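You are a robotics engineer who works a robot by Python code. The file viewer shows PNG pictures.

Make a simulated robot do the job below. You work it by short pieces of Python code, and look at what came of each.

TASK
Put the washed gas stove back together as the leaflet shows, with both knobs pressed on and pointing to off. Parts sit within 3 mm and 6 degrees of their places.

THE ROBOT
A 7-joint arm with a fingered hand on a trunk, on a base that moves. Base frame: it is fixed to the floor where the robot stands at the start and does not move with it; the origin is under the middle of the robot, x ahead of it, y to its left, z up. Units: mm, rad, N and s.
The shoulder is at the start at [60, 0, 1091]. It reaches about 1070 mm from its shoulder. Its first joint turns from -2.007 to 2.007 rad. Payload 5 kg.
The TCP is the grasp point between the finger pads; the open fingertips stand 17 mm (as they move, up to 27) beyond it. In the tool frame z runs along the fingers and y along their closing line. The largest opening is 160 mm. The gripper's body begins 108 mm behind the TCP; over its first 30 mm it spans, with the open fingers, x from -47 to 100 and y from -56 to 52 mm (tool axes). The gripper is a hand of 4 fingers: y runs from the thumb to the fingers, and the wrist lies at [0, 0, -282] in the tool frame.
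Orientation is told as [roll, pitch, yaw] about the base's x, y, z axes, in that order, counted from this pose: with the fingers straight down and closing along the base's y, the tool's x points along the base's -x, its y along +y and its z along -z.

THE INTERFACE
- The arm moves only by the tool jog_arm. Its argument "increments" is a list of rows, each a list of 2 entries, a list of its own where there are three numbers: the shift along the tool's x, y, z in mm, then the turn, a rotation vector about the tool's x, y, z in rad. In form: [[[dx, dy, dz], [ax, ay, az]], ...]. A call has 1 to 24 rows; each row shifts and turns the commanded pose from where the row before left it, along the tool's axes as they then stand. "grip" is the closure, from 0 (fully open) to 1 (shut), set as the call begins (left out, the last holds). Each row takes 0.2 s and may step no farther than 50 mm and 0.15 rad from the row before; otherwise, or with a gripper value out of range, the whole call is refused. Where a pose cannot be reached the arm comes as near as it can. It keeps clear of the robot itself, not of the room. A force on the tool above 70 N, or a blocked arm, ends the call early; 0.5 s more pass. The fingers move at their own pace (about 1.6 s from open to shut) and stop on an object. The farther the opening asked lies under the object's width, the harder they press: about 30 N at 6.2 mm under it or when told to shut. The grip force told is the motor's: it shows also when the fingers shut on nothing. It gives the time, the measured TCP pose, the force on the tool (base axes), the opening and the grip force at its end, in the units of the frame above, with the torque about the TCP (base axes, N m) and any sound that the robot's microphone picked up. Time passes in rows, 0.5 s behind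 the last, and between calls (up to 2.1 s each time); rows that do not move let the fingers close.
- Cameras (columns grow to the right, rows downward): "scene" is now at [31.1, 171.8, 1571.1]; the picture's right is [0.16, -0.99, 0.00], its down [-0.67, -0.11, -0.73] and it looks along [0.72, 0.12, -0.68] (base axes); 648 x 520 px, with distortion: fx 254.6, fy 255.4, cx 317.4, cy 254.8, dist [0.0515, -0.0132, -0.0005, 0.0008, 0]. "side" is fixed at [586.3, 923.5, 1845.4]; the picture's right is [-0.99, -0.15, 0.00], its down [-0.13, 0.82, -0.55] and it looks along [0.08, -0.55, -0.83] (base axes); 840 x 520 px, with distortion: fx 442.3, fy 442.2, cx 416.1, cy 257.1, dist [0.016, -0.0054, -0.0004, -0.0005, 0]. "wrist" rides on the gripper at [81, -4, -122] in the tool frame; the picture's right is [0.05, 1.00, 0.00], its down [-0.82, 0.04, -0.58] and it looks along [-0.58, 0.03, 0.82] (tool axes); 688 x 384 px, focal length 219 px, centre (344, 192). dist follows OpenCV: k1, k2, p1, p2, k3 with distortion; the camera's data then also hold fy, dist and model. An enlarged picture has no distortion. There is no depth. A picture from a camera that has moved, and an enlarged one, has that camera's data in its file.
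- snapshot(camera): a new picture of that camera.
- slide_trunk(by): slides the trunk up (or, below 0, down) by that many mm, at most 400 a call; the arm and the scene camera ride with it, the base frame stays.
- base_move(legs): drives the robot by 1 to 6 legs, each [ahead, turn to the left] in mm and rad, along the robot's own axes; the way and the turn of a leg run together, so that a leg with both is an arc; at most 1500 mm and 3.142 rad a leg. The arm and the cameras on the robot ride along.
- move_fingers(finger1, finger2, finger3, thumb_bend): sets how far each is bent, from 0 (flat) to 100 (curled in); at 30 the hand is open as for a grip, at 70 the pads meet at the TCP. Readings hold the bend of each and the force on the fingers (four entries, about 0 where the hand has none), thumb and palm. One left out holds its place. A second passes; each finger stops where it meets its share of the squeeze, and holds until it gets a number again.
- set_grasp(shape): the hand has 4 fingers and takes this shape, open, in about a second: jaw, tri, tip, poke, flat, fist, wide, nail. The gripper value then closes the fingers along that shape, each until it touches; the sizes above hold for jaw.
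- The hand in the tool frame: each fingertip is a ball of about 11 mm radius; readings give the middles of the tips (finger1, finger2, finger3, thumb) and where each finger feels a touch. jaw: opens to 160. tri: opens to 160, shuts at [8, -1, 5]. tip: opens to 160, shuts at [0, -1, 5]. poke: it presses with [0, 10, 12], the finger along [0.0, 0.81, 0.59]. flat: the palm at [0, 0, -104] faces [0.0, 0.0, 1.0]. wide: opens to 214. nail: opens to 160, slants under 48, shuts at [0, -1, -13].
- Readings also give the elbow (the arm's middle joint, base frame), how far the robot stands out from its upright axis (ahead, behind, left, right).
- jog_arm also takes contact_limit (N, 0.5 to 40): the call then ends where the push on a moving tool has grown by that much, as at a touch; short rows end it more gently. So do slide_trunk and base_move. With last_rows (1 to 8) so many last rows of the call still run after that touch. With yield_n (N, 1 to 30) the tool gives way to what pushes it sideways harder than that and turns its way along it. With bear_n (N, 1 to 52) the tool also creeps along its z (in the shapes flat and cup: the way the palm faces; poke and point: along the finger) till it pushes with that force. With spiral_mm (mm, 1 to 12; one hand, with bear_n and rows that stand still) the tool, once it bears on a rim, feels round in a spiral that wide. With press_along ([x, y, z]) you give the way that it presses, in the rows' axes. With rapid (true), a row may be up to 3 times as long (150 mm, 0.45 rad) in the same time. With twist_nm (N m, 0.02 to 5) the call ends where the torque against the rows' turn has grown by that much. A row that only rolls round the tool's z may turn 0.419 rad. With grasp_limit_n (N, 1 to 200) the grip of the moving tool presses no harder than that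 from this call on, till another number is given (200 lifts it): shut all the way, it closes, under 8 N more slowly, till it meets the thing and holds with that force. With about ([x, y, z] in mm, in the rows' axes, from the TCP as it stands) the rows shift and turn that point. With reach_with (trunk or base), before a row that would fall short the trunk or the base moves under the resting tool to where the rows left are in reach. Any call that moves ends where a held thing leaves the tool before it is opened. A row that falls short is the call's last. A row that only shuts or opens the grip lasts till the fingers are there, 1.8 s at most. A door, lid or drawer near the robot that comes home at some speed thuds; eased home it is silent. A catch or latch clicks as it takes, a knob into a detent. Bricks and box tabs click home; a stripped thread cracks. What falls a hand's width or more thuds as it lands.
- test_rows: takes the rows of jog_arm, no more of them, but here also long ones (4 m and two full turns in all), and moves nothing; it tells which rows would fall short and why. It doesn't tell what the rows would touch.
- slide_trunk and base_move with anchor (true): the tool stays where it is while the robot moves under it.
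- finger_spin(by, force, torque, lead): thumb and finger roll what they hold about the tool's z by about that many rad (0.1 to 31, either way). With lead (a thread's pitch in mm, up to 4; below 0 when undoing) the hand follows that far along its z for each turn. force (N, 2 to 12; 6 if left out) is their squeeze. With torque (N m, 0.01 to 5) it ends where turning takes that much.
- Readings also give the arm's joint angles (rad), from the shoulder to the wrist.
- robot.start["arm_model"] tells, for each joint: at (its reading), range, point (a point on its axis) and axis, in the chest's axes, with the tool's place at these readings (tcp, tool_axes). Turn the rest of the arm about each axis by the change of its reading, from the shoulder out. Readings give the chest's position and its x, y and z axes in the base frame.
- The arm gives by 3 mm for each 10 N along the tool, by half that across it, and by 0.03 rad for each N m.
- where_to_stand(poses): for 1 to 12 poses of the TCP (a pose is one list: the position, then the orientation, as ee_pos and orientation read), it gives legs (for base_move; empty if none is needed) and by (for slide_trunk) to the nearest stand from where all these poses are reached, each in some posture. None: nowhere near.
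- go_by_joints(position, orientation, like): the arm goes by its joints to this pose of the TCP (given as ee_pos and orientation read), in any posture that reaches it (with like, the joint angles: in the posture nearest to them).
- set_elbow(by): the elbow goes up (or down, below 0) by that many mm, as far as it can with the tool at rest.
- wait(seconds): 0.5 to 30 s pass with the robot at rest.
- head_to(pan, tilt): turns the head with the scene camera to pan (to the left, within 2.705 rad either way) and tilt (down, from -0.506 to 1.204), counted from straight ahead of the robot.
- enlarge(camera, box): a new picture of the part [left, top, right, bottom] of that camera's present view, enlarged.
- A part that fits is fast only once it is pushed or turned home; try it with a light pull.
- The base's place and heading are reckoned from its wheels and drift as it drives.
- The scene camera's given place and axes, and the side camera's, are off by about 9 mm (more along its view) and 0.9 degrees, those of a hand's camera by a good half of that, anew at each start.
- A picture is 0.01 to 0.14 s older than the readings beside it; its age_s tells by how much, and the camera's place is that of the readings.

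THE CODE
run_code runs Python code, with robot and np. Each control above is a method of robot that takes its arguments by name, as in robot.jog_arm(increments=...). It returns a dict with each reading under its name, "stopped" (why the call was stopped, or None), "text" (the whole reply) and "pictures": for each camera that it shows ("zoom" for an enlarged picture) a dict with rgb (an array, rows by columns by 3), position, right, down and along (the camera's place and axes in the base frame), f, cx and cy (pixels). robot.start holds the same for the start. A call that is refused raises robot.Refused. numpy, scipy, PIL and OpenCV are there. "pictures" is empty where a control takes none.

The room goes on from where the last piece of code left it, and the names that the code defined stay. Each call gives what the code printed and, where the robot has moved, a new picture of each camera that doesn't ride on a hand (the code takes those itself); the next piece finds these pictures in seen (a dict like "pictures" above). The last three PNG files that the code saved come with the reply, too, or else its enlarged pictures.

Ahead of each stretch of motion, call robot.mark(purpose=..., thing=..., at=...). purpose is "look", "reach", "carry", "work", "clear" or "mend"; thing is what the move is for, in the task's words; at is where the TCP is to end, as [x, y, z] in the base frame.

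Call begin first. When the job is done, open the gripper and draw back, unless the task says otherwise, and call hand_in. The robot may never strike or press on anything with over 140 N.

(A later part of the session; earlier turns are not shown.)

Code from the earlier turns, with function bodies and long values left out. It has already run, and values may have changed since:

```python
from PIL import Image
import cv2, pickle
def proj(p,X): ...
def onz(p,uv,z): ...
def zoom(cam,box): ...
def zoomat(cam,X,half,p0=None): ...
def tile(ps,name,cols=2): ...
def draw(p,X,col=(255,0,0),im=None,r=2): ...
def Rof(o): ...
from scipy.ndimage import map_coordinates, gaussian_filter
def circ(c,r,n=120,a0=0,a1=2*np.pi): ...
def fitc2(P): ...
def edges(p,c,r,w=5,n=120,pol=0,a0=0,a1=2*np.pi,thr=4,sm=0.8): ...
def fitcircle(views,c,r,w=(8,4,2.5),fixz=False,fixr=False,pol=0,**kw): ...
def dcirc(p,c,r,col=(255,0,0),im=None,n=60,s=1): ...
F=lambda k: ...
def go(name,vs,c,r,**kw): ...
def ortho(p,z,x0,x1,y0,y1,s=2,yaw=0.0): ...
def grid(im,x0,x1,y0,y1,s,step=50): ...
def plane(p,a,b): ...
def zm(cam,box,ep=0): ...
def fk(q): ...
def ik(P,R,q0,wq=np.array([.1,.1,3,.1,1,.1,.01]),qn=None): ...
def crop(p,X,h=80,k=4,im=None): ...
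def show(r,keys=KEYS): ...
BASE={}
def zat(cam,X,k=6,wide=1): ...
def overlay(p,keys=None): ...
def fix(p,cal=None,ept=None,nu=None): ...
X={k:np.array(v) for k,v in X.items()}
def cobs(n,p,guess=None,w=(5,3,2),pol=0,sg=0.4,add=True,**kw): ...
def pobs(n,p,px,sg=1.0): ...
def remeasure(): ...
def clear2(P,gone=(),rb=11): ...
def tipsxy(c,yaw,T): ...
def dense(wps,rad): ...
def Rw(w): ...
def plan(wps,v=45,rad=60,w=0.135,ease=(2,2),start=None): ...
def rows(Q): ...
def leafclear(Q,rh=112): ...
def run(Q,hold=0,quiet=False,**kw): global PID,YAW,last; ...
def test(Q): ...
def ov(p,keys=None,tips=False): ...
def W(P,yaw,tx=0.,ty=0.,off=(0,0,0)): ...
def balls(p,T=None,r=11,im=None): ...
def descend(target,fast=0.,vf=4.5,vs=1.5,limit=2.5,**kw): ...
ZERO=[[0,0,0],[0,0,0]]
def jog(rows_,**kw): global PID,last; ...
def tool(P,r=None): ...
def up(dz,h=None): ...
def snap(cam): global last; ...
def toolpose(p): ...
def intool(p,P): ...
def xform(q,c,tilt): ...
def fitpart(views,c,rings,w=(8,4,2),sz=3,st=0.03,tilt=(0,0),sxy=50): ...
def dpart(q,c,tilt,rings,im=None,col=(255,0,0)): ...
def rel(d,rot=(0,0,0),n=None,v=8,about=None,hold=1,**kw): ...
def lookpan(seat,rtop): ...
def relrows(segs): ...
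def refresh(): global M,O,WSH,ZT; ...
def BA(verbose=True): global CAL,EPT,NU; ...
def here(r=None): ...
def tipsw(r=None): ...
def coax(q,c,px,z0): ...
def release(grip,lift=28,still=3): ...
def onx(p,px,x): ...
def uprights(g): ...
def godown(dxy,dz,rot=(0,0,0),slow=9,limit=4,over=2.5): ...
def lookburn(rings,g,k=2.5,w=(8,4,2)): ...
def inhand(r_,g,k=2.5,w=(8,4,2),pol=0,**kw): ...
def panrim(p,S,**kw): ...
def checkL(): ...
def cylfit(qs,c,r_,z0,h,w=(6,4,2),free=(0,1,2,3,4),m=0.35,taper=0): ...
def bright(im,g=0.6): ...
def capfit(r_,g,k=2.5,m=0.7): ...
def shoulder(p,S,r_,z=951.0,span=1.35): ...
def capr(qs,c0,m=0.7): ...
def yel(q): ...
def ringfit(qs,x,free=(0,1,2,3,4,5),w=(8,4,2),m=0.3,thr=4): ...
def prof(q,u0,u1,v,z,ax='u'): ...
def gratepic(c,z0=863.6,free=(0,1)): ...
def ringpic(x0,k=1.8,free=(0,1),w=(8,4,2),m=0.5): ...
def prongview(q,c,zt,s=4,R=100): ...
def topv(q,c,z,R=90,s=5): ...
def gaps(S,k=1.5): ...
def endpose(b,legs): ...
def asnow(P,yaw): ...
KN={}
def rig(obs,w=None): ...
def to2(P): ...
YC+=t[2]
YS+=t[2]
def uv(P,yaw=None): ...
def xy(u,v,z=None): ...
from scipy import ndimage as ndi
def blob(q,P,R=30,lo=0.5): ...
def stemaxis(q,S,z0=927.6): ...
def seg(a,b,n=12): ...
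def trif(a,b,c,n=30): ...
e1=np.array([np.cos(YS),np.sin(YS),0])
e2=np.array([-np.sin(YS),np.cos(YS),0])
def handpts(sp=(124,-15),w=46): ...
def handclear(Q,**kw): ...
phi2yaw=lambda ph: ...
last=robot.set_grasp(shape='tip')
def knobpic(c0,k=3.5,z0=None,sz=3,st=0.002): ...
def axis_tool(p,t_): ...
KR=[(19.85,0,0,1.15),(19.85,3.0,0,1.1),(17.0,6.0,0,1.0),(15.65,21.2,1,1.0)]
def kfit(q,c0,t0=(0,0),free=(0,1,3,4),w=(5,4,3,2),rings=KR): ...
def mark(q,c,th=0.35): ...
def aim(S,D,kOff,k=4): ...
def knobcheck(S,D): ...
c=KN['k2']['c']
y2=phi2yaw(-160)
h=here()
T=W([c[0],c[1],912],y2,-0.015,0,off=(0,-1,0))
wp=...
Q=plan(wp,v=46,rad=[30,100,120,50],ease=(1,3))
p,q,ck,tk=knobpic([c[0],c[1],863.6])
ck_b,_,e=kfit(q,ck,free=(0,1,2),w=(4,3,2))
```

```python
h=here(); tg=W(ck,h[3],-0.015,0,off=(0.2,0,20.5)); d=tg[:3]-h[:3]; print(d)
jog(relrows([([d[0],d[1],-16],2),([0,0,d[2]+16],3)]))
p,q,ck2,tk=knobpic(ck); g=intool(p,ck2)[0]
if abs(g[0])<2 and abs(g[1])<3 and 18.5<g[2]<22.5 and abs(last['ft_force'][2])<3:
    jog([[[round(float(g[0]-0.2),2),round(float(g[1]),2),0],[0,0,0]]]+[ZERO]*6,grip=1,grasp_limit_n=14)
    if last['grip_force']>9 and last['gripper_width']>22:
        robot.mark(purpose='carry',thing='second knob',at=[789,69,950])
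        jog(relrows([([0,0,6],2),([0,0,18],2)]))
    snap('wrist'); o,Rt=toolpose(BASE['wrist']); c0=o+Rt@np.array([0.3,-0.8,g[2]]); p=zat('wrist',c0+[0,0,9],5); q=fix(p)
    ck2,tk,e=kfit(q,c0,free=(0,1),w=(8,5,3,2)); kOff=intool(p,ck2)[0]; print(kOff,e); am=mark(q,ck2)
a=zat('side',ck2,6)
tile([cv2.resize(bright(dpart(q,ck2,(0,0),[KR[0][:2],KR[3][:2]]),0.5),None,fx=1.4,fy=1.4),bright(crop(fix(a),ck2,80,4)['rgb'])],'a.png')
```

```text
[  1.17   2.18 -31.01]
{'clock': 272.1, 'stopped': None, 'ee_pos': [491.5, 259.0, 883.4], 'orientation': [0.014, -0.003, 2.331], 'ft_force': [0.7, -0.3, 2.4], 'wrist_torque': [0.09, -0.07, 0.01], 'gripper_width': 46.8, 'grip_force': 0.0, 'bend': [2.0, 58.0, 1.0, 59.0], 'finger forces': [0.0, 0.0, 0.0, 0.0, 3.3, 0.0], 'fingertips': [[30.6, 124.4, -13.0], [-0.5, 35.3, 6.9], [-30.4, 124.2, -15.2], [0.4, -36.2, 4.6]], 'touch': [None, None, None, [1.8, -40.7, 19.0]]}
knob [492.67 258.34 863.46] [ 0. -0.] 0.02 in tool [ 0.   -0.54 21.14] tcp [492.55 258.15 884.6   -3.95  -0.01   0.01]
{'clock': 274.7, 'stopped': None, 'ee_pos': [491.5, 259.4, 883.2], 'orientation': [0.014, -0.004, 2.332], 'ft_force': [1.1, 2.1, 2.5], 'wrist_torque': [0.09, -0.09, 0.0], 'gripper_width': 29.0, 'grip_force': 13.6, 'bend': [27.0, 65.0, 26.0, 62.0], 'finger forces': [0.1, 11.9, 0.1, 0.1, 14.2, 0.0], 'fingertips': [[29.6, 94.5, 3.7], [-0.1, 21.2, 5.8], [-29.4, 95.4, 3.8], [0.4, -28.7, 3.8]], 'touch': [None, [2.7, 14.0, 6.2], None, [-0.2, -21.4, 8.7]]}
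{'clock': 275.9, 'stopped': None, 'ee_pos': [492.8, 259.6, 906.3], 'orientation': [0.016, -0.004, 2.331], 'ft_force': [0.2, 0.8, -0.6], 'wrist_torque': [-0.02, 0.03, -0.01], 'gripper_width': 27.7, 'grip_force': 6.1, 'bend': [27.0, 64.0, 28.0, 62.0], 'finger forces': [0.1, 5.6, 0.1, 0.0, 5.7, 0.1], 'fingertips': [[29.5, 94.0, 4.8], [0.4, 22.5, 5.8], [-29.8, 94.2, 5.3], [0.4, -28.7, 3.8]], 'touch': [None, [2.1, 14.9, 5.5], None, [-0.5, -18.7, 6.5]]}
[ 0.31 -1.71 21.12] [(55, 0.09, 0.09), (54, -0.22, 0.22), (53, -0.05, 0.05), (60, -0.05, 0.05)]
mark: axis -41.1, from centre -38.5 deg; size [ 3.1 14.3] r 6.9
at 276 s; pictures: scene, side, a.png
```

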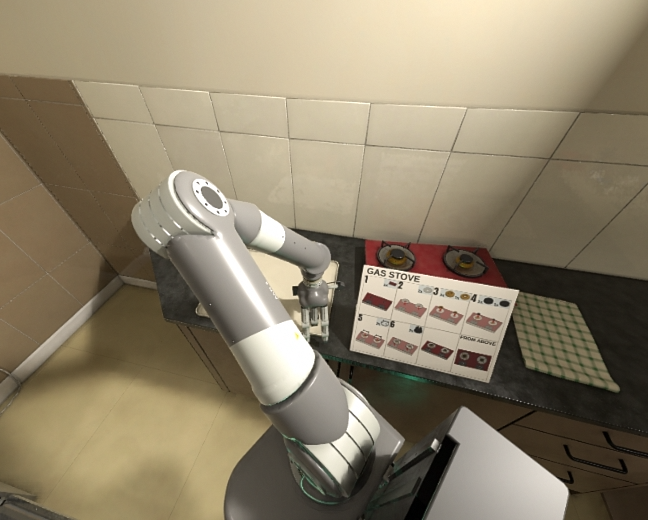

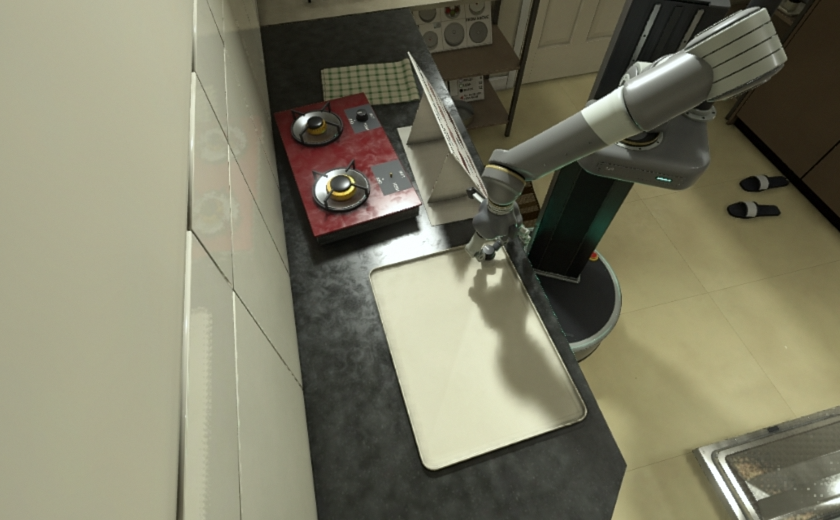

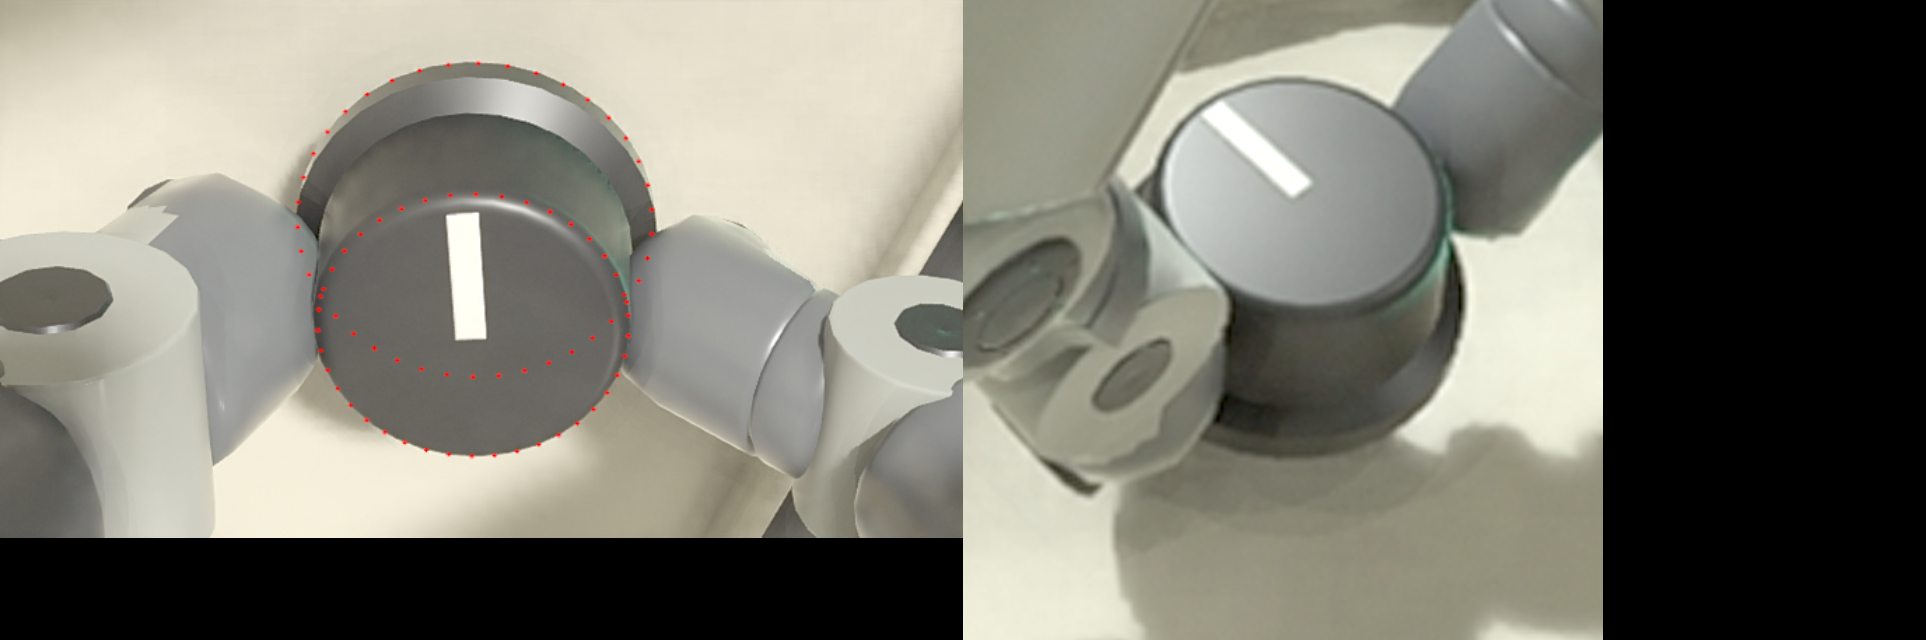

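```python
h=here(); yq=h[3]+YS-am; lean=Rof([0,0,h[3]]).T@np.r_[h[4:],0]; print(np.degrees(yq-YC)+90,lean*1000)
S=X['stemL']; T=W([S[0],S[1],948.0],yq,-0.015,0,off=kOff)
wp=[W(xy(585,62,965),h[3]+0.1,-0.015), W(xy(770,30,1005),yq-0.45,-0.015), W(xy(778,-150,1010),yq-0.1,-0.015), W(xy(760,-250,1000),yq,-0.015), T]
Q=plan(wp,v=42,rad=[45,110,60,30],ease=(2,3)); test(Q); hc=handclear(Q,sp=(95,4),w=30); print(hc); print(np.c_[uv(Q[:,:3]),np.degrees(Q[:,3]-YC)+90].round(0))
if hc['leaflet']>30 and hc['grates']>18:
    run(Q,grip=1,grasp_limit_n=14)
    p,ck,St,am=aim('stemL','dotL',kOff)
```

```text
-87.71949615898836 [-16.07  -2.64   0.  ]
16 rows; leaflet clearance 9.2 | every row is in reach
{'leaflet': 42.2, 'grates': 44.0, 'rim': 28.8, 'stove': 23.7}
[[ 559.   42.  907. -160.]
 [ 565.   46.  919. -159.]
 [ 577.   54.  942. -156.]
 [ 608.   57.  968. -149.]
 [ 642.   52.  977. -142.]
 [ 677.   46.  985. -134.]
 [ 710.   37.  992. -126.]
 [ 739.   20.  999. -119.]
 [ 762.   -9. 1004. -111.]
 [ 773.  -48. 1007. -105.]
 [ 775.  -89. 1008. -100.]
 [ 776. -131. 1009.  -96.]
 [ 773. -172. 1007.  -92.]
 [ 767. -213. 1004.  -90.]
 [ 761. -242.  996.  -88.]
 [ 756. -252.  979.  -88.]
 [ 754. -253.  969.  -88.]]
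{'clock': 279.6, 'stopped': None, 'ee_pos': [787.2, 67.6, 968.5], 'orientation': [0.019, -0.001, -2.691], 'ft_force': [-0.6, 0.4, -0.5], 'wrist_torque': [0.01, 0.0, -0.01], 'gripper_width': 28.3, 'grip_force': 13.9, 'bend': [27.0, 65.0, 27.0, 62.0], 'finger forces': [0.0, 11.8, 0.0, 0.0, 11.7, 0.0], 'fingertips': [[30.1, 94.1, 4.7], [0.8, 21.8, 5.2], [-29.9, 95.4, 4.6], [0.4, -28.2, 4.0]], 'joint angles': [0.848, 0.815, -0.66, 1.595, 0.276, 1.084, 0.585], 'elbow': [453.6, 137.8, 1457.7], 'robot x, y, heading': [183.9, -74.0, 1.458], 'chest position': [185.2, -76.1, 1213.5]}
err [-2.43  0.09 -0.64] [-2.  -4.  -0.8] mrad
knob [788.88  69.84 947.23] [(35, 0.15, 0.18), (49, -0.22, 0.22), (47, -0.01, 0.04), (58, -0.02, 0.04)] tool [ 0.35 -1.8  21.12]
dot [815.37  86.27 927.6 ] 10.0 stem [793.92  73.43 927.6 ] map [789.3  68.9 941.5] stem-knob [5.04 3.59] tcp [789.18  68.42 968.38  -2.69  -0.02  -0.01]
mark: axis 32.3, from centre 36.3 deg; size [ 3.  14.4] r 7.0
mark off OFF by 1.1 deg
at 280 s; pictures: scene, side, a.png
```

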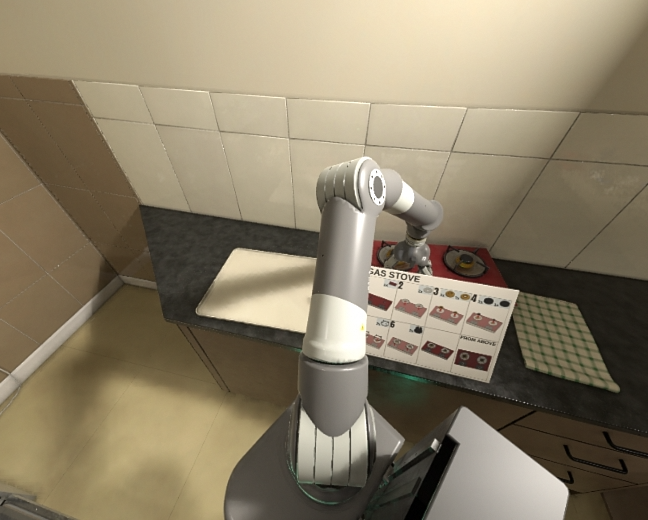

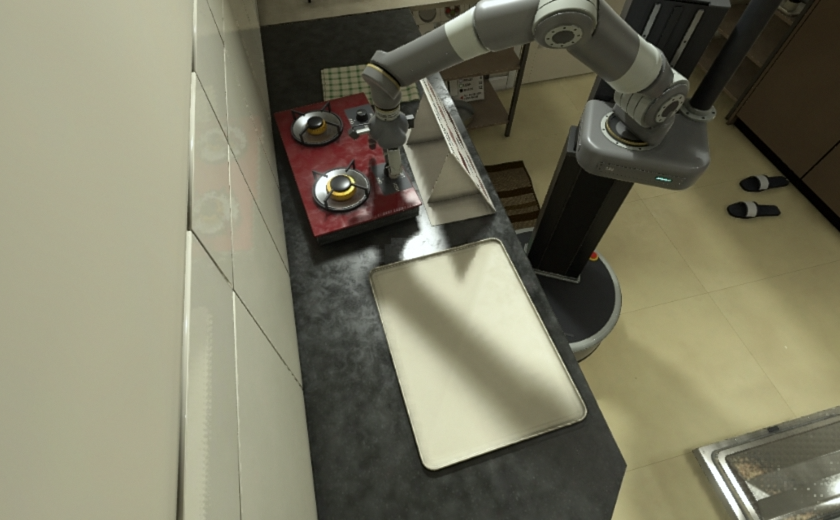

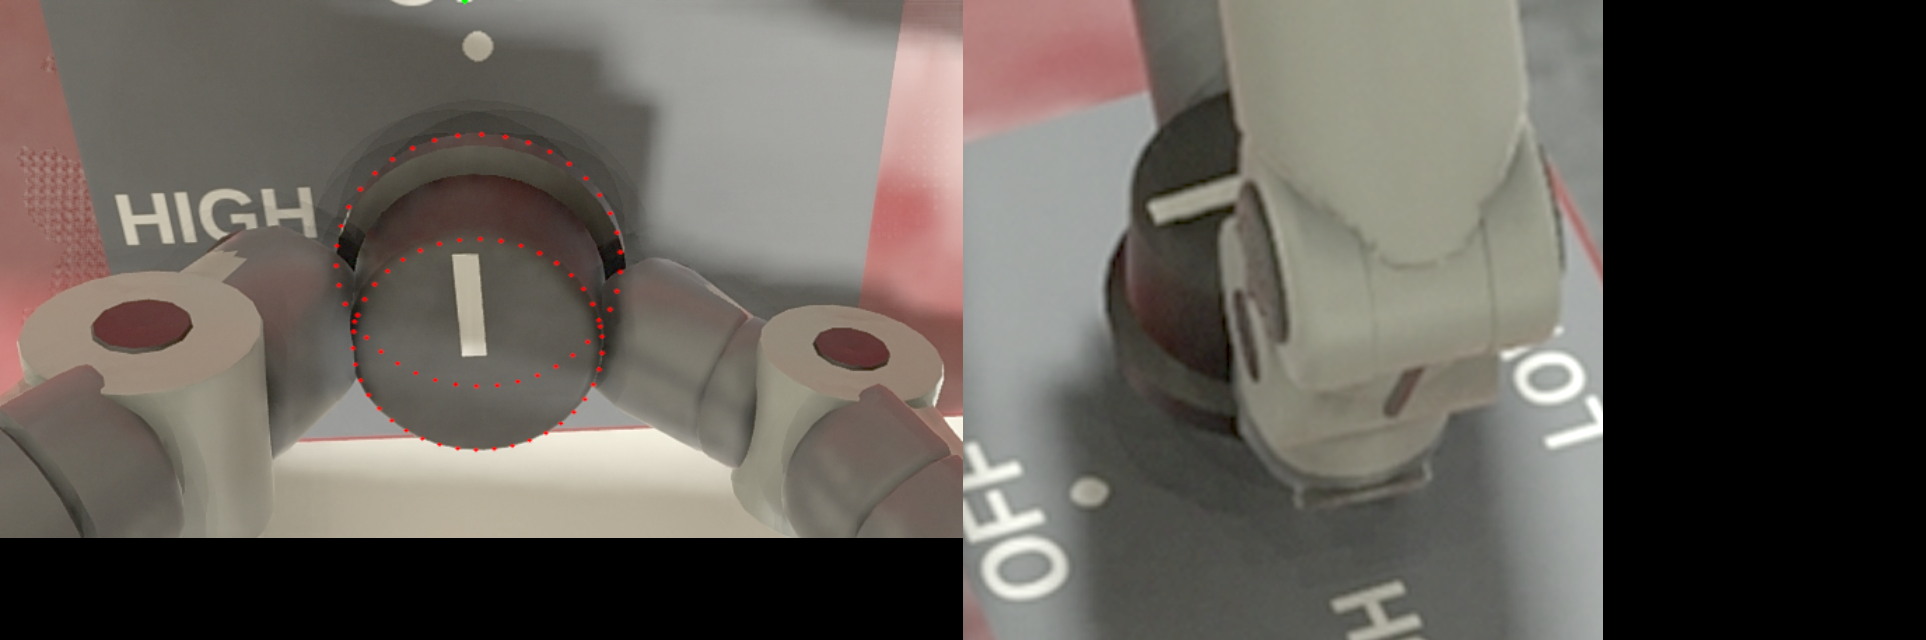

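```python
def blob(q,P,R=30,lo=0.5):
    c=proj(q,P)[0]; im=q['rgb'].astype(float)[...,2]; x0,y0=max(int(c[0]-R),0),max(int(c[1]-R),0); s=im[y0:y0+2*R,x0:x0+2*R]
    bg=np.median(s); cc=np.round(c-[x0,y0]).astype(int); pk=s[max(cc[1]-8,0):cc[1]+9,max(cc[0]-8,0):cc[0]+9].max()
    m=s>bg+lo*(pk-bg); L,n=ndi.label(m); cs=np.array(ndi.center_of_mass(m,L,range(1,n+1)))[:,::-1]+[x0,y0]
    ar=ndi.sum(m,L,range(1,n+1)); ok=np.where(ar>20)[0]; i=ok[np.argmin(np.linalg.norm(cs[ok]-c,axis=1))]; return cs[i],ar[i]
q=fix(p); Dw=onz(q,[np.array([478,46])/1.4],927.6)[0]; b,ar=blob(q,Dw,20); Dw=onz(q,[b],927.6)[0]; St=Dw-25*e1+0.15*e2; print(Dw,ar,St,(St-ck)[:2])
a=zat('side',ck,6); qc_=crop(fix(a),ck,70,5); S=X['stemL']; ck_map=np.r_[S[:2]-(St-ck)[:2],ck[2]]
im=bright(qc_['rgb'],0.5)
for r_,dz in((19.85,0),(15.65,21.2)): im=dcirc(qc_,ck_map+[0,0,dz],r_,im=im)
im=draw(qc_,[S+25*e1-0.15*e2-[0,0,13.9]],(0,255,0),im); Image.fromarray(im).save('a.png')
```

```text
[811.27  81.8  927.6 ] 190.0 [789.82  68.95 927.6 ] [ 0.94 -0.88]
at 280 s; pictures: a.png
```

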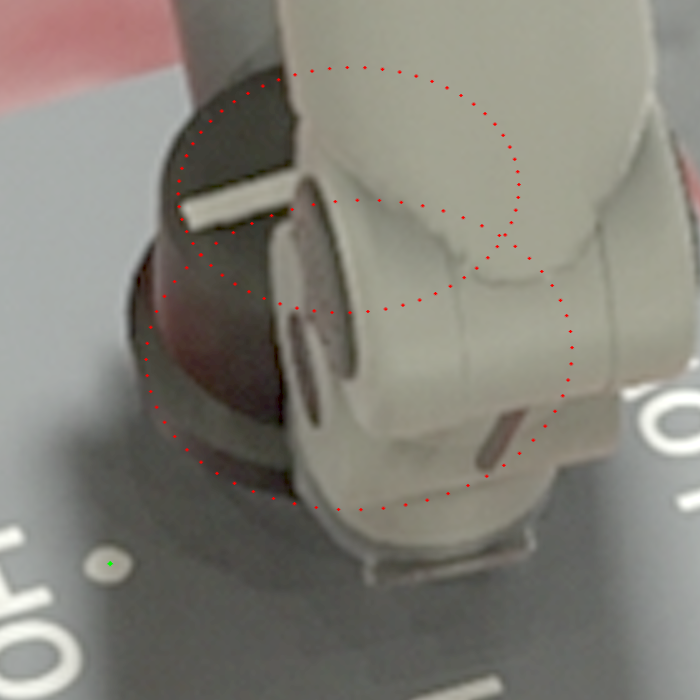

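```python
snap('wrist'); o,Rt=toolpose(BASE['wrist']); c0=o+Rt@kOff; p=zat('wrist',c0+10*e1,3); q=fix(p)
ck,_,e=kfit(q,c0,free=(0,1),w=(6,4,3,2)); b,ar=blob(q,X['dotL'],20); print(ck,e,o)
ck3,_,e=kfit(q,ck,free=(0,1,2),w=(3,2)); print(ck3,e)
def panel_edges(q,S,z):
    im=q['rgb'].astype(float); red=(im[...,0]-im[...,1])/(im[...,0]+im[...,1]+10); out=[]
    for sg in(1,-1):
        v=[]
        for a_ in np.arange(8,38,2.):
            t=np.arange(53,67,0.05); P=np.r_[S[:2],z]+a_*e1+sg*t[:,None]*e2; px=proj(q,P); g=map_coordinates(red,[px[:,1],px[:,0]],order=1); g=(g-g[:30].mean())/(g[-30:].mean()-g[:30].mean()); v.append(67-g.sum()*0.05)
        out.append(sg*np.median(v))
    return np.array(out)
for z in(925,927.6,930):
    Dw=onz(q,[b],z)[0]; St=Dw-25*e1+0.15*e2; pe=panel_edges(q,St,z); print(z,Dw,'panel',pe,pe[0]-pe[1],'stem-knob',uv((St-ck)[:2],YS))
pe=panel_edges(F('stR_s'),X['stemR'],927.6); print('side R',pe,pe[0]-pe[1]); pe=panel_edges(F('stL_s'),X['stemL'],927.6); print('side L',pe,pe[0]-pe[1])
a=zat('side',ck,6); qa=fix(a); bs,_=blob(qa,X['dotL'],20); Ds=onz(qa,[bs],927.6)[0]; print(Ds)
qc_=crop(qa,ck,70,5); Dw=onz(q,[b],927.6)[0]; ck_map=np.r_[(ck+Ds-Dw)[:2],ck[2]]
im=bright(qc_['rgb'],0.5)
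for r_,dz in((19.85,0),(19.85,3),(15.65,21.2)): im=dcirc(qc_,ck_map+[0,0,dz],r_,im=im)
tile([bright(dpart(q,ck,(0,0),[KR[0][:2],KR[3][:2]]),0.5),im],'a.png')
```

```text
[788.88  69.89 947.23] [(24, -0.03, 0.15), (46, -0.19, 0.2), (46, 0.0, 0.04), (57, -0.06, 0.07)] [789.18  68.42 968.38]
[788.63  69.78 946.78] [(24, 0.02, 0.19), (46, -0.12, 0.13), (47, 0.06, 0.06), (58, 0.0, 0.03)]
925 [810.89  81.72 925.  ] panel [ 60.48 -60.17] 120.6464015123878 stem-knob [[-0.04 -1.15]]
927.6 [811.66  82.12 927.6 ] panel [ 59.61 -59.02] 118.63691044262544 stem-knob [[ 0.83 -1.21]]
930 [812.38  82.49 930.  ] panel [ 58.75 -57.93] 116.67445766963652 stem-knob [[ 1.63 -1.27]]
side R [ 59.65 -60.3 ] 119.94832333991388
side L [ 59.35 -60.71] 120.05583210852924
[811.09  82.07 927.6 ]
at 280 s; pictures: a.png
```

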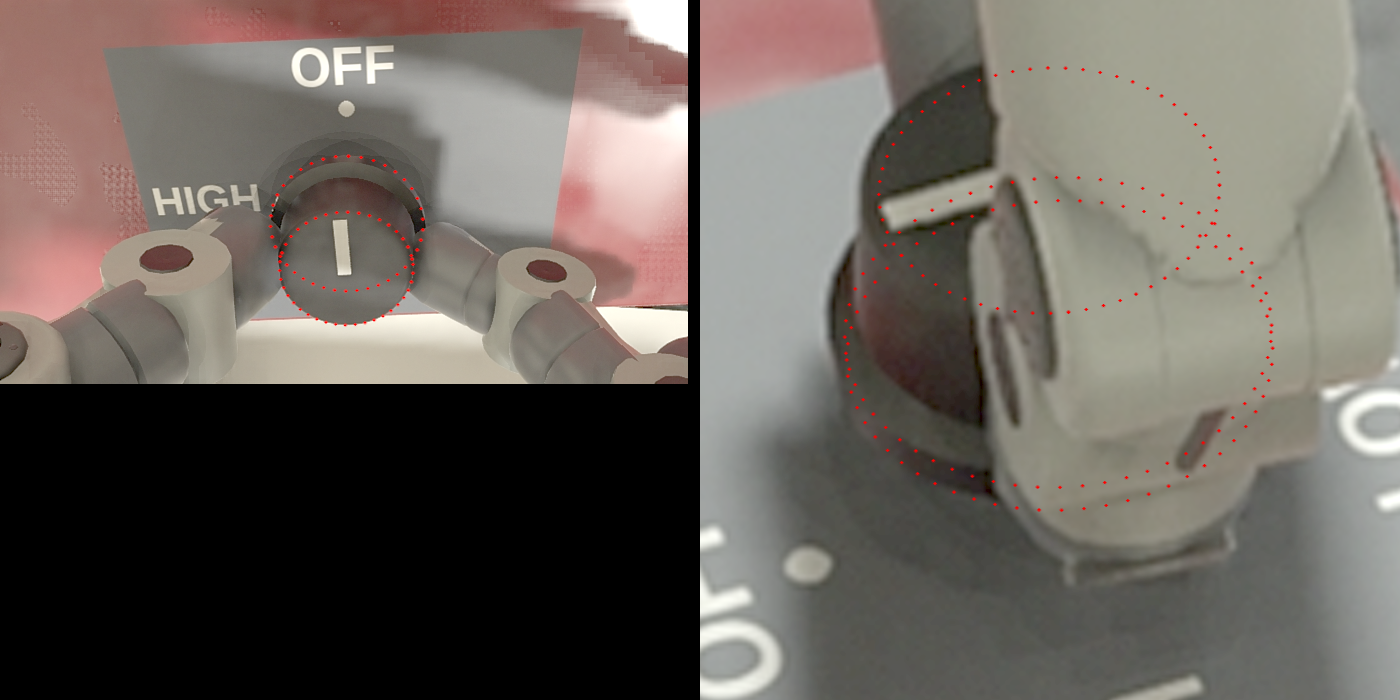

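```python
robot.mark(purpose='work',thing='second knob',at=[789,68,948])
d=-0.4*e1-1.2*e2
jog(relrows([([d[0],d[1],-3],2),([0,0,-3],2),([0,0,-14],7)]),contact_limit=4); print(last['text'].split('\n')[-1])
p,ck,St,am=aim('stemL','dotL',kOff,3.5)
```

```text
{'clock': 281.6, 'stopped': "stopped in row 8: the force on the tool changed by as much as was asked; the commanded pose now lies on the row's line, as far along as the tool got", 'ee_pos': [789.6, 65.7, 960.8], 'orientation': [0.018, 0.0, -2.694], 'ft_force': [0.3, 0.2, 1.3], 'wrist_torque': [-0.01, -0.01, 0.01], 'gripper_width': 28.9, 'grip_force': 14.0, 'bend': [27.0, 65.0, 27.0, 62.0], 'finger forces': [0.0, 13.0, 0.0, 0.0, 13.3, 0.0], 'fingertips': [[30.1, 94.1, 4.7], [0.8, 21.8, 5.2], [-29.9, 95.4, 4.6], [0.4, -28.2, 4.0]], 'touch': [None, [0.4, 15.3, 5.6], None, [-0.4, -18.7, 6.1]]}
stopped in row 8: the force on the tool changed by as much as was asked; the commanded pose now lies on the row's line, as far along as the tool got
knob [789.93  67.52 940.32] [(44, 0.13, 0.13), (42, -0.19, 0.2), (42, -0.03, 0.04), (60, -0.01, 0.04)] tool [ 0.28 -1.73 21.12]
dot [809.71  81.1  927.6 ] 254.0 stem [788.26  68.26 927.6 ] map [789.3  68.9 941.5] stem-knob [-1.68  0.74] tcp [790.22  66.19 961.47  -2.69  -0.02  -0.01]
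mark: axis 32.7, from centre 36.7 deg; size [ 3.  14.3] r 6.8
mark off OFF by 1.5 deg
at 282 s; pictures: scene, side, a.png
```

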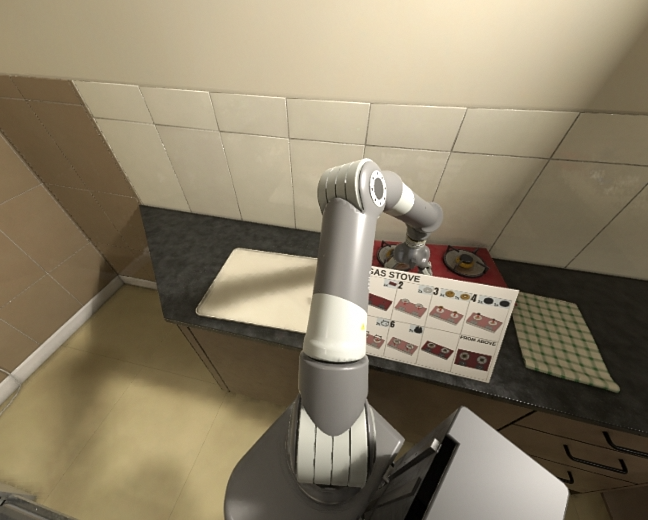

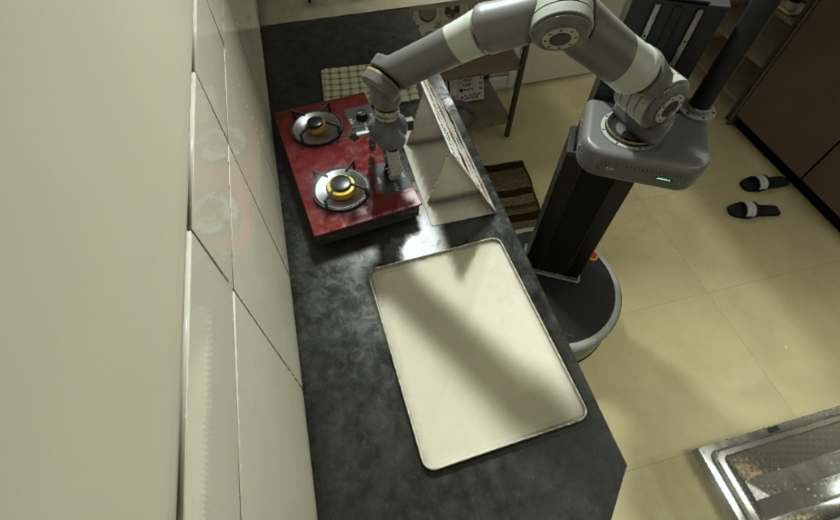

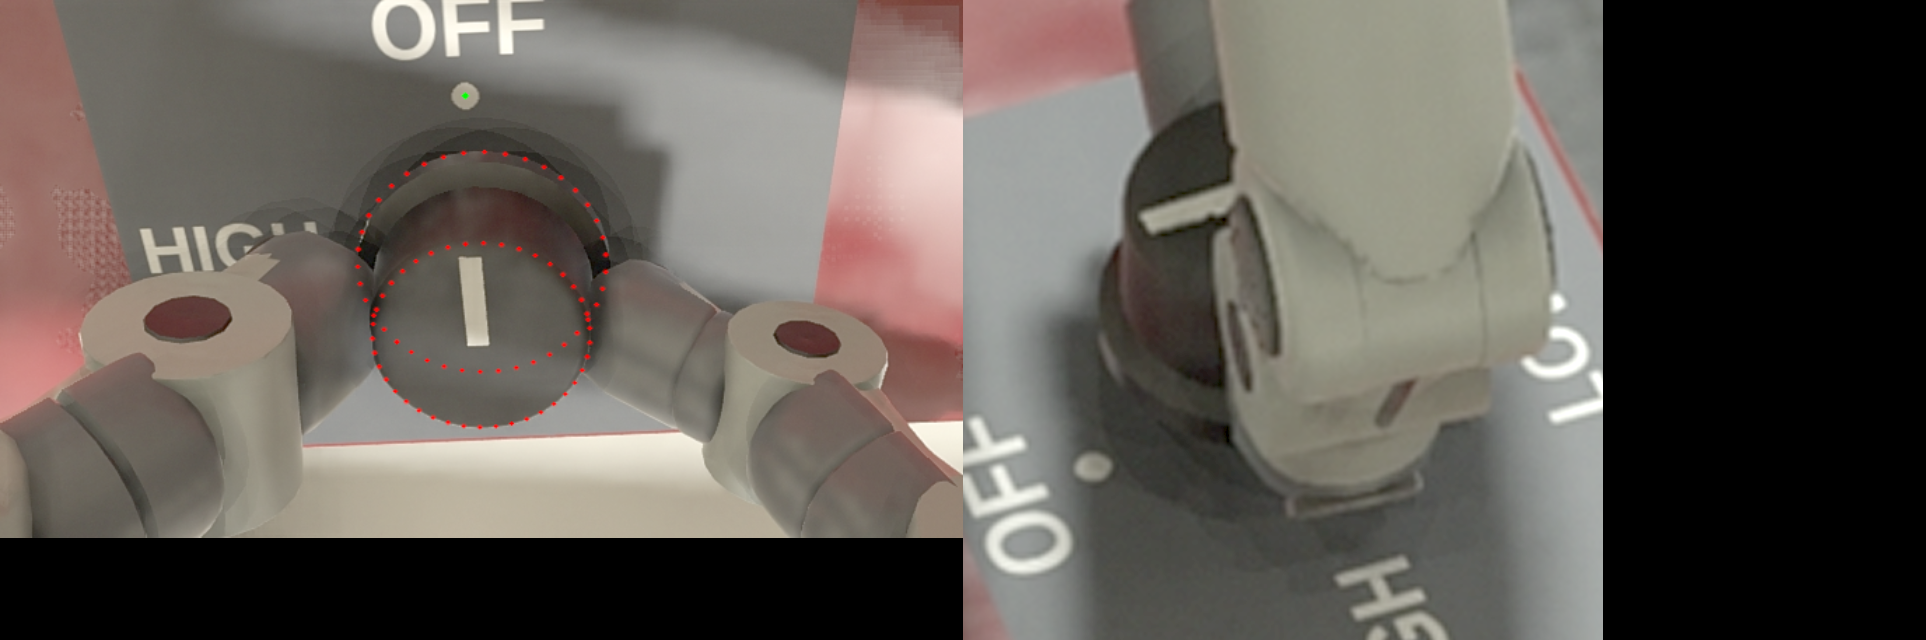

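```python
def offs(p,ck):
    q=fix(p); b,ar=blob(q,X['dotL'],20); z=927.0
    for i in range(3):
        Dw=onz(q,[b],z)[0]; St=Dw-25*e1+0.15*e2; pe=panel_edges(q,St,z); z+=((pe[0]-pe[1])-120)/0.78
    Dw=onz(q,[b],z)[0]; St=Dw-25*e1+0.15*e2; print('plane',round(z,1),'knob above it',round(ck[2]-z,1),'stem-knob',(St-ck)[:2],'stove axes',uv((St-ck)[:2],YS)); return St-ck,z
d,z=offs(p,ck); d=d[:2]-0.3*e1[:2]
jog(relrows([([d[0]*0.3,d[1]*0.3,1.2],1),([d[0]*0.7,d[1]*0.7,0],1),([0,0,-3],3),([0,0,-10],5)]),contact_limit=4.5); print(last['text'].split('\n')[-1])
p,ck,St,am=aim('stemL','dotL',kOff,3.5); d,z=offs(p,ck)
```

```text
plane 926.5 knob above it 13.8 stem-knob [-1.93  0.6 ] stove axes [[-1.34  1.52]]
{'clock': 284.1, 'stopped': None, 'ee_pos': [787.4, 66.9, 949.6], 'orientation': [0.018, 0.0, -2.694], 'ft_force': [0.4, -0.6, 0.5], 'wrist_torque': [-0.01, -0.01, -0.03], 'gripper_width': 28.9, 'grip_force': 13.9, 'bend': [27.0, 65.0, 27.0, 62.0], 'finger forces': [0.1, 11.8, 0.0, 0.0, 12.2, 0.1], 'fingertips': [[30.1, 94.1, 4.7], [0.8, 21.8, 5.2], [-29.9, 95.4, 4.6], [0.4, -28.2, 4.0]], 'touch': [None, [0.8, 14.6, 5.6], None, [-0.3, -19.1, 5.8]]}
head pan, tilt: [-0.798, 0.749]
knob [787.39  69.63 928.8 ] [(9, -0.01, 0.26), (52, -0.17, 0.17), (51, 0.01, 0.05), (56, -0.11, 0.11)] tool [ 0.4  -1.68 21.12]
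dot [809.9   82.84 927.6 ] 139.0 stem [788.45  69.99 927.6 ] map [789.3  68.9 941.5] stem-knob [1.06 0.36] tcp [787.61  68.29 949.95  -2.69  -0.02  -0.01]
mark: axis 32.9, from centre 38.0 deg; size [ 3.1 14.4] r 7.2
mark off OFF by 1.6 deg
plane 925.7 knob above it 3.1 stem-knob [0.45 0.07] stove axes [[ 0.42 -0.17]]
at 284 s; pictures: scene, side, a.png
```

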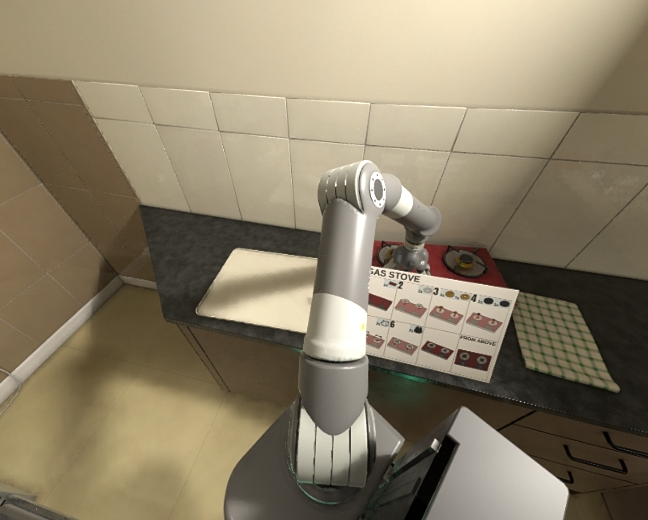

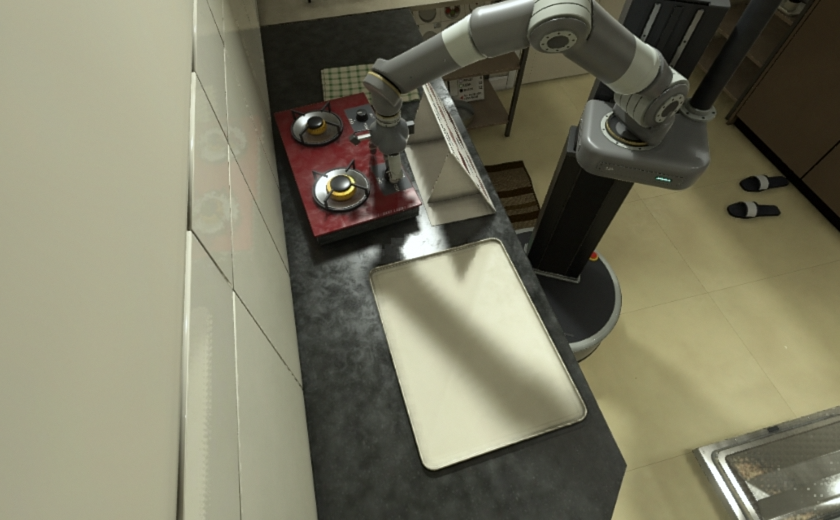

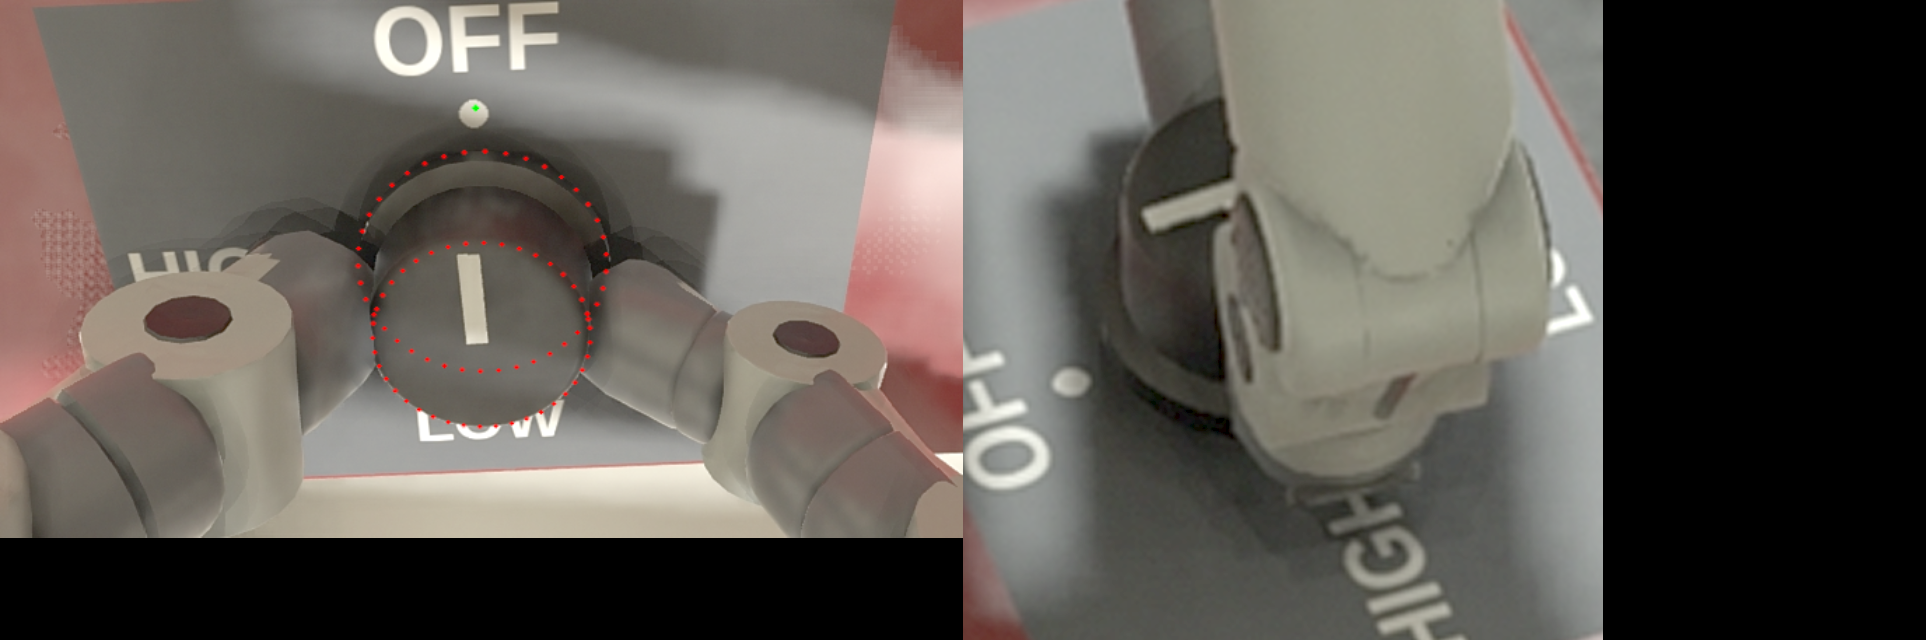

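```python
Rt=Rof(last['orientation'])
R_=[[(Rt.T@np.array([0,0,-1.5])).round(3).tolist(),(Rt.T@np.array([0,0,-0.024])).round(5).tolist()]]+relrows([([0,0,-7],7)])
jog(R_,contact_limit=13); print(last['text'].split('\n')[-2:])
p,ck,St,am=aim('stemL','dotL',kOff,3.5); d,z=offs(p,ck)
```

```text
{'clock': 286.5, 'stopped': "stopped in row 8: the force on the tool changed by as much as was asked; the commanded pose now lies on the row's line, as far along as the tool got", 'ee_pos': [786.4, 65.9, 947.2], 'orientation': [0.013, 0.004, -2.71], 'ft_force': [-1.8, 0.0, 4.4], 'wrist_torque': [0.04, 0.06, 0.0], 'gripper_width': 29.0, 'grip_force': 14.1, 'bend': [27.0, 65.0, 27.0, 62.0], 'finger forces': [0.0, 13.5, 0.0, 0.0, 14.6, 0.0], 'fingertips': [[30.1, 94.1, 4.7], [0.8, 21.8, 5.2], [-29.9, 95.4, 4.6], [0.4, -28.2, 4.0]], 'touch': [None, [0.8, 14.9, 6.2], None, [0.4, -18.2, 4.5]]}
['heard: snap', "stopped in row 8: the force on the tool changed by as much as was asked; the commanded pose now lies on the row's line, as far along as the tool got"]
knob [788.63  69.84 927.08] [(10, 0.18, 0.29), (50, -0.08, 0.1), (47, 0.06, 0.06), (58, -0.01, 0.07)] tool [-0.14 -1.21 21.13]
dot [811.34  83.2  927.6 ] 263.0 stem [789.89  70.36 927.6 ] map [789.3  68.9 941.5] stem-knob [1.25 0.52] tcp [789.07  69.01 948.22  -2.71  -0.01  -0.01]
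mark: axis 32.4, from centre 33.1 deg; size [ 3.1 14.3] r 6.7
mark off OFF by 1.1 deg
plane 925.7 knob above it 1.4 stem-knob [0.64 0.24] stove axes [[ 0.67 -0.13]]
at 286 s; pictures: scene, side, a.png
```

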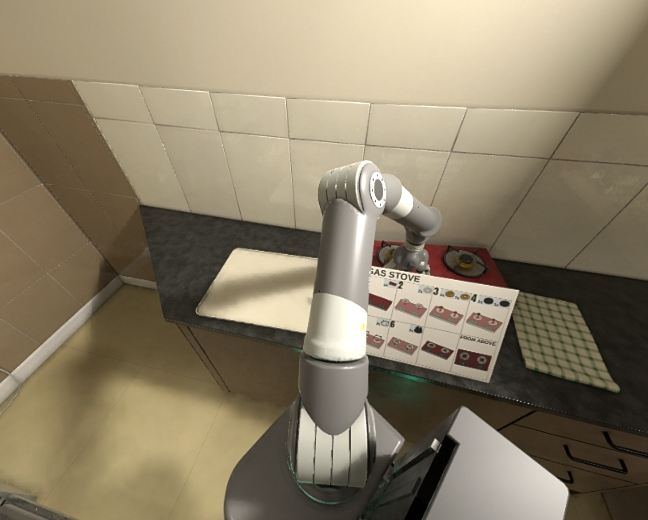

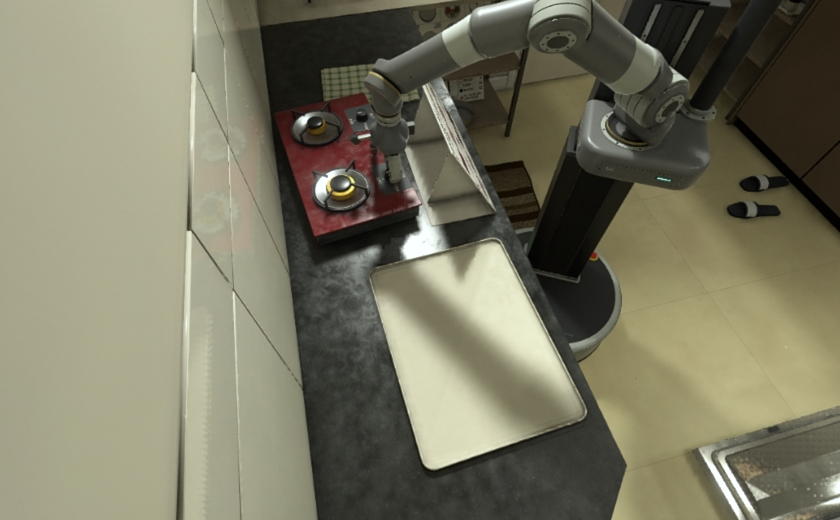

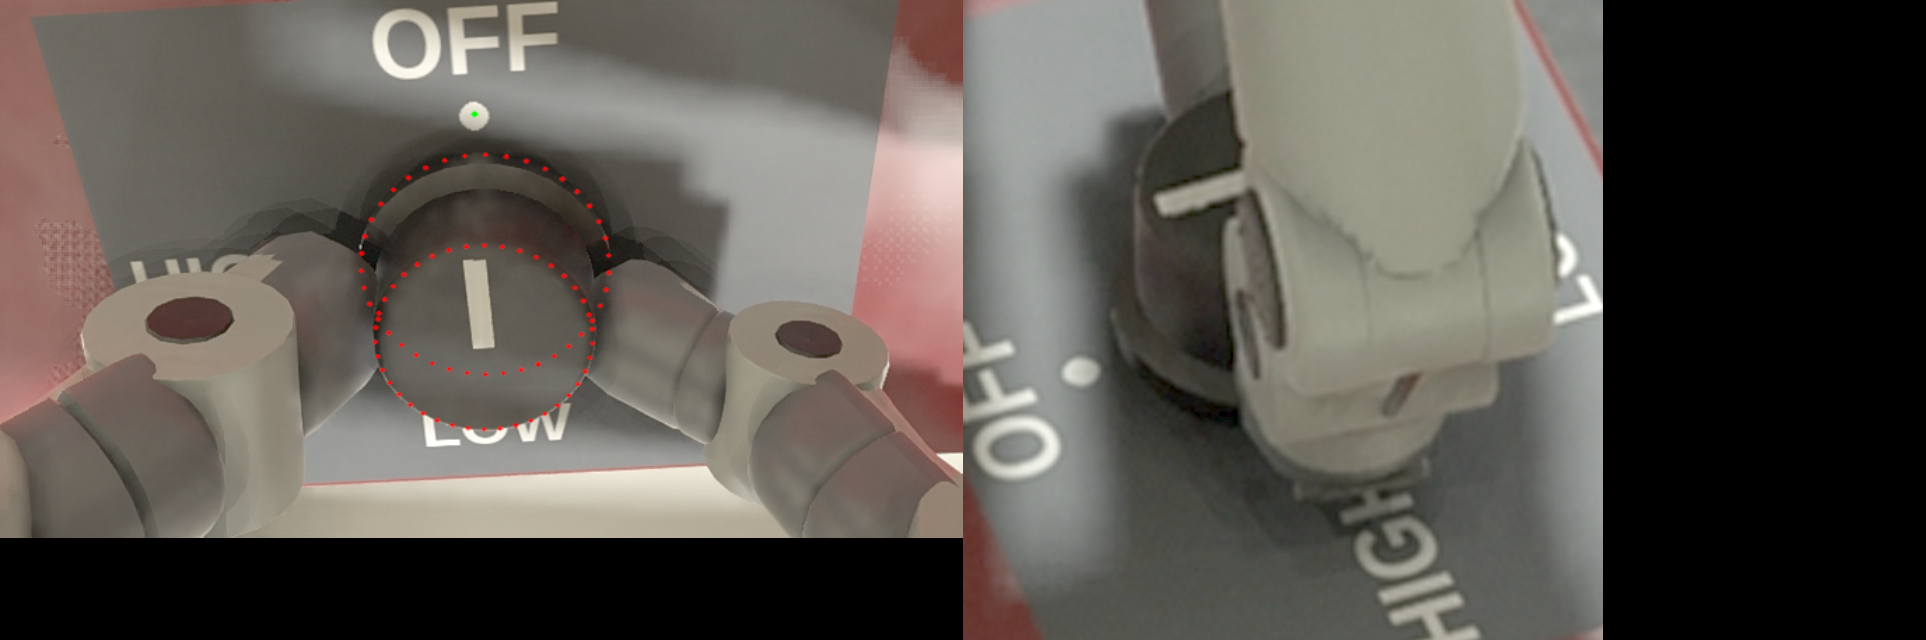

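```python
jog(relrows([([-0.5,0,3.4],2)])+[ZERO]*2); print(last['text'].split('\n')[-1])
if last['ft_force'][2]<-1.2:
    robot.mark(purpose='clear',thing='second knob',at=[787,66,980])
    jog(relrows([([0,0,-1.2],1)])+[ZERO]*4+relrows([([0,0,6],1),([0,0,24],2)]),grip=0.70)
    knobcheck('stemL','dotL')
```

```text
{'clock': 287.3, 'stopped': None, 'ee_pos': [786.7, 66.0, 948.8], 'orientation': [0.013, 0.002, -2.71], 'ft_force': [-0.5, -0.1, -1.6], 'wrist_torque': [0.06, 0.03, -0.02], 'gripper_width': 28.9, 'grip_force': 13.7, 'bend': [27.0, 65.0, 27.0, 62.0], 'finger forces': [0.1, 11.8, 0.0, 0.0, 12.3, 0.1], 'fingertips': [[30.1, 94.1, 4.7], [0.8, 21.8, 5.2], [-29.9, 95.4, 4.6], [0.4, -28.2, 4.0]], 'touch': [None, [0.6, 15.3, 7.2], None, [0.2, -18.3, 6.0]]}
head pan, tilt: [-0.798, 0.749]
{'clock': 289.4, 'stopped': None, 'ee_pos': [787.3, 66.2, 978.0], 'orientation': [0.015, 0.004, -2.71], 'ft_force': [-0.5, -0.3, -0.9], 'wrist_torque': [0.02, 0.0, 0.0], 'gripper_width': 47.8, 'grip_force': 0.1, 'bend': [1.0, 58.0, 2.0, 58.0], 'finger forces': [0.1, 0.0, 0.0, 0.0, 0.0, 0.1], 'fingertips': [[29.8, 125.4, -15.1], [-0.6, 34.3, 6.8], [-29.3, 123.2, -14.6], [0.1, -37.2, 3.7]]}
mark: axis 32.3, from centre 33.1 deg; size [ 3.1 14.2] r 6.7
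knob-stem [-1.45 -0.61] [(9, -0.16, 0.25), (56, -0.11, 0.13), (49, 0.0, 0.04), (58, -0.09, 0.1)] mark off OFF by 1.1 deg
at 289 s; pictures: scene, side, a.png
```

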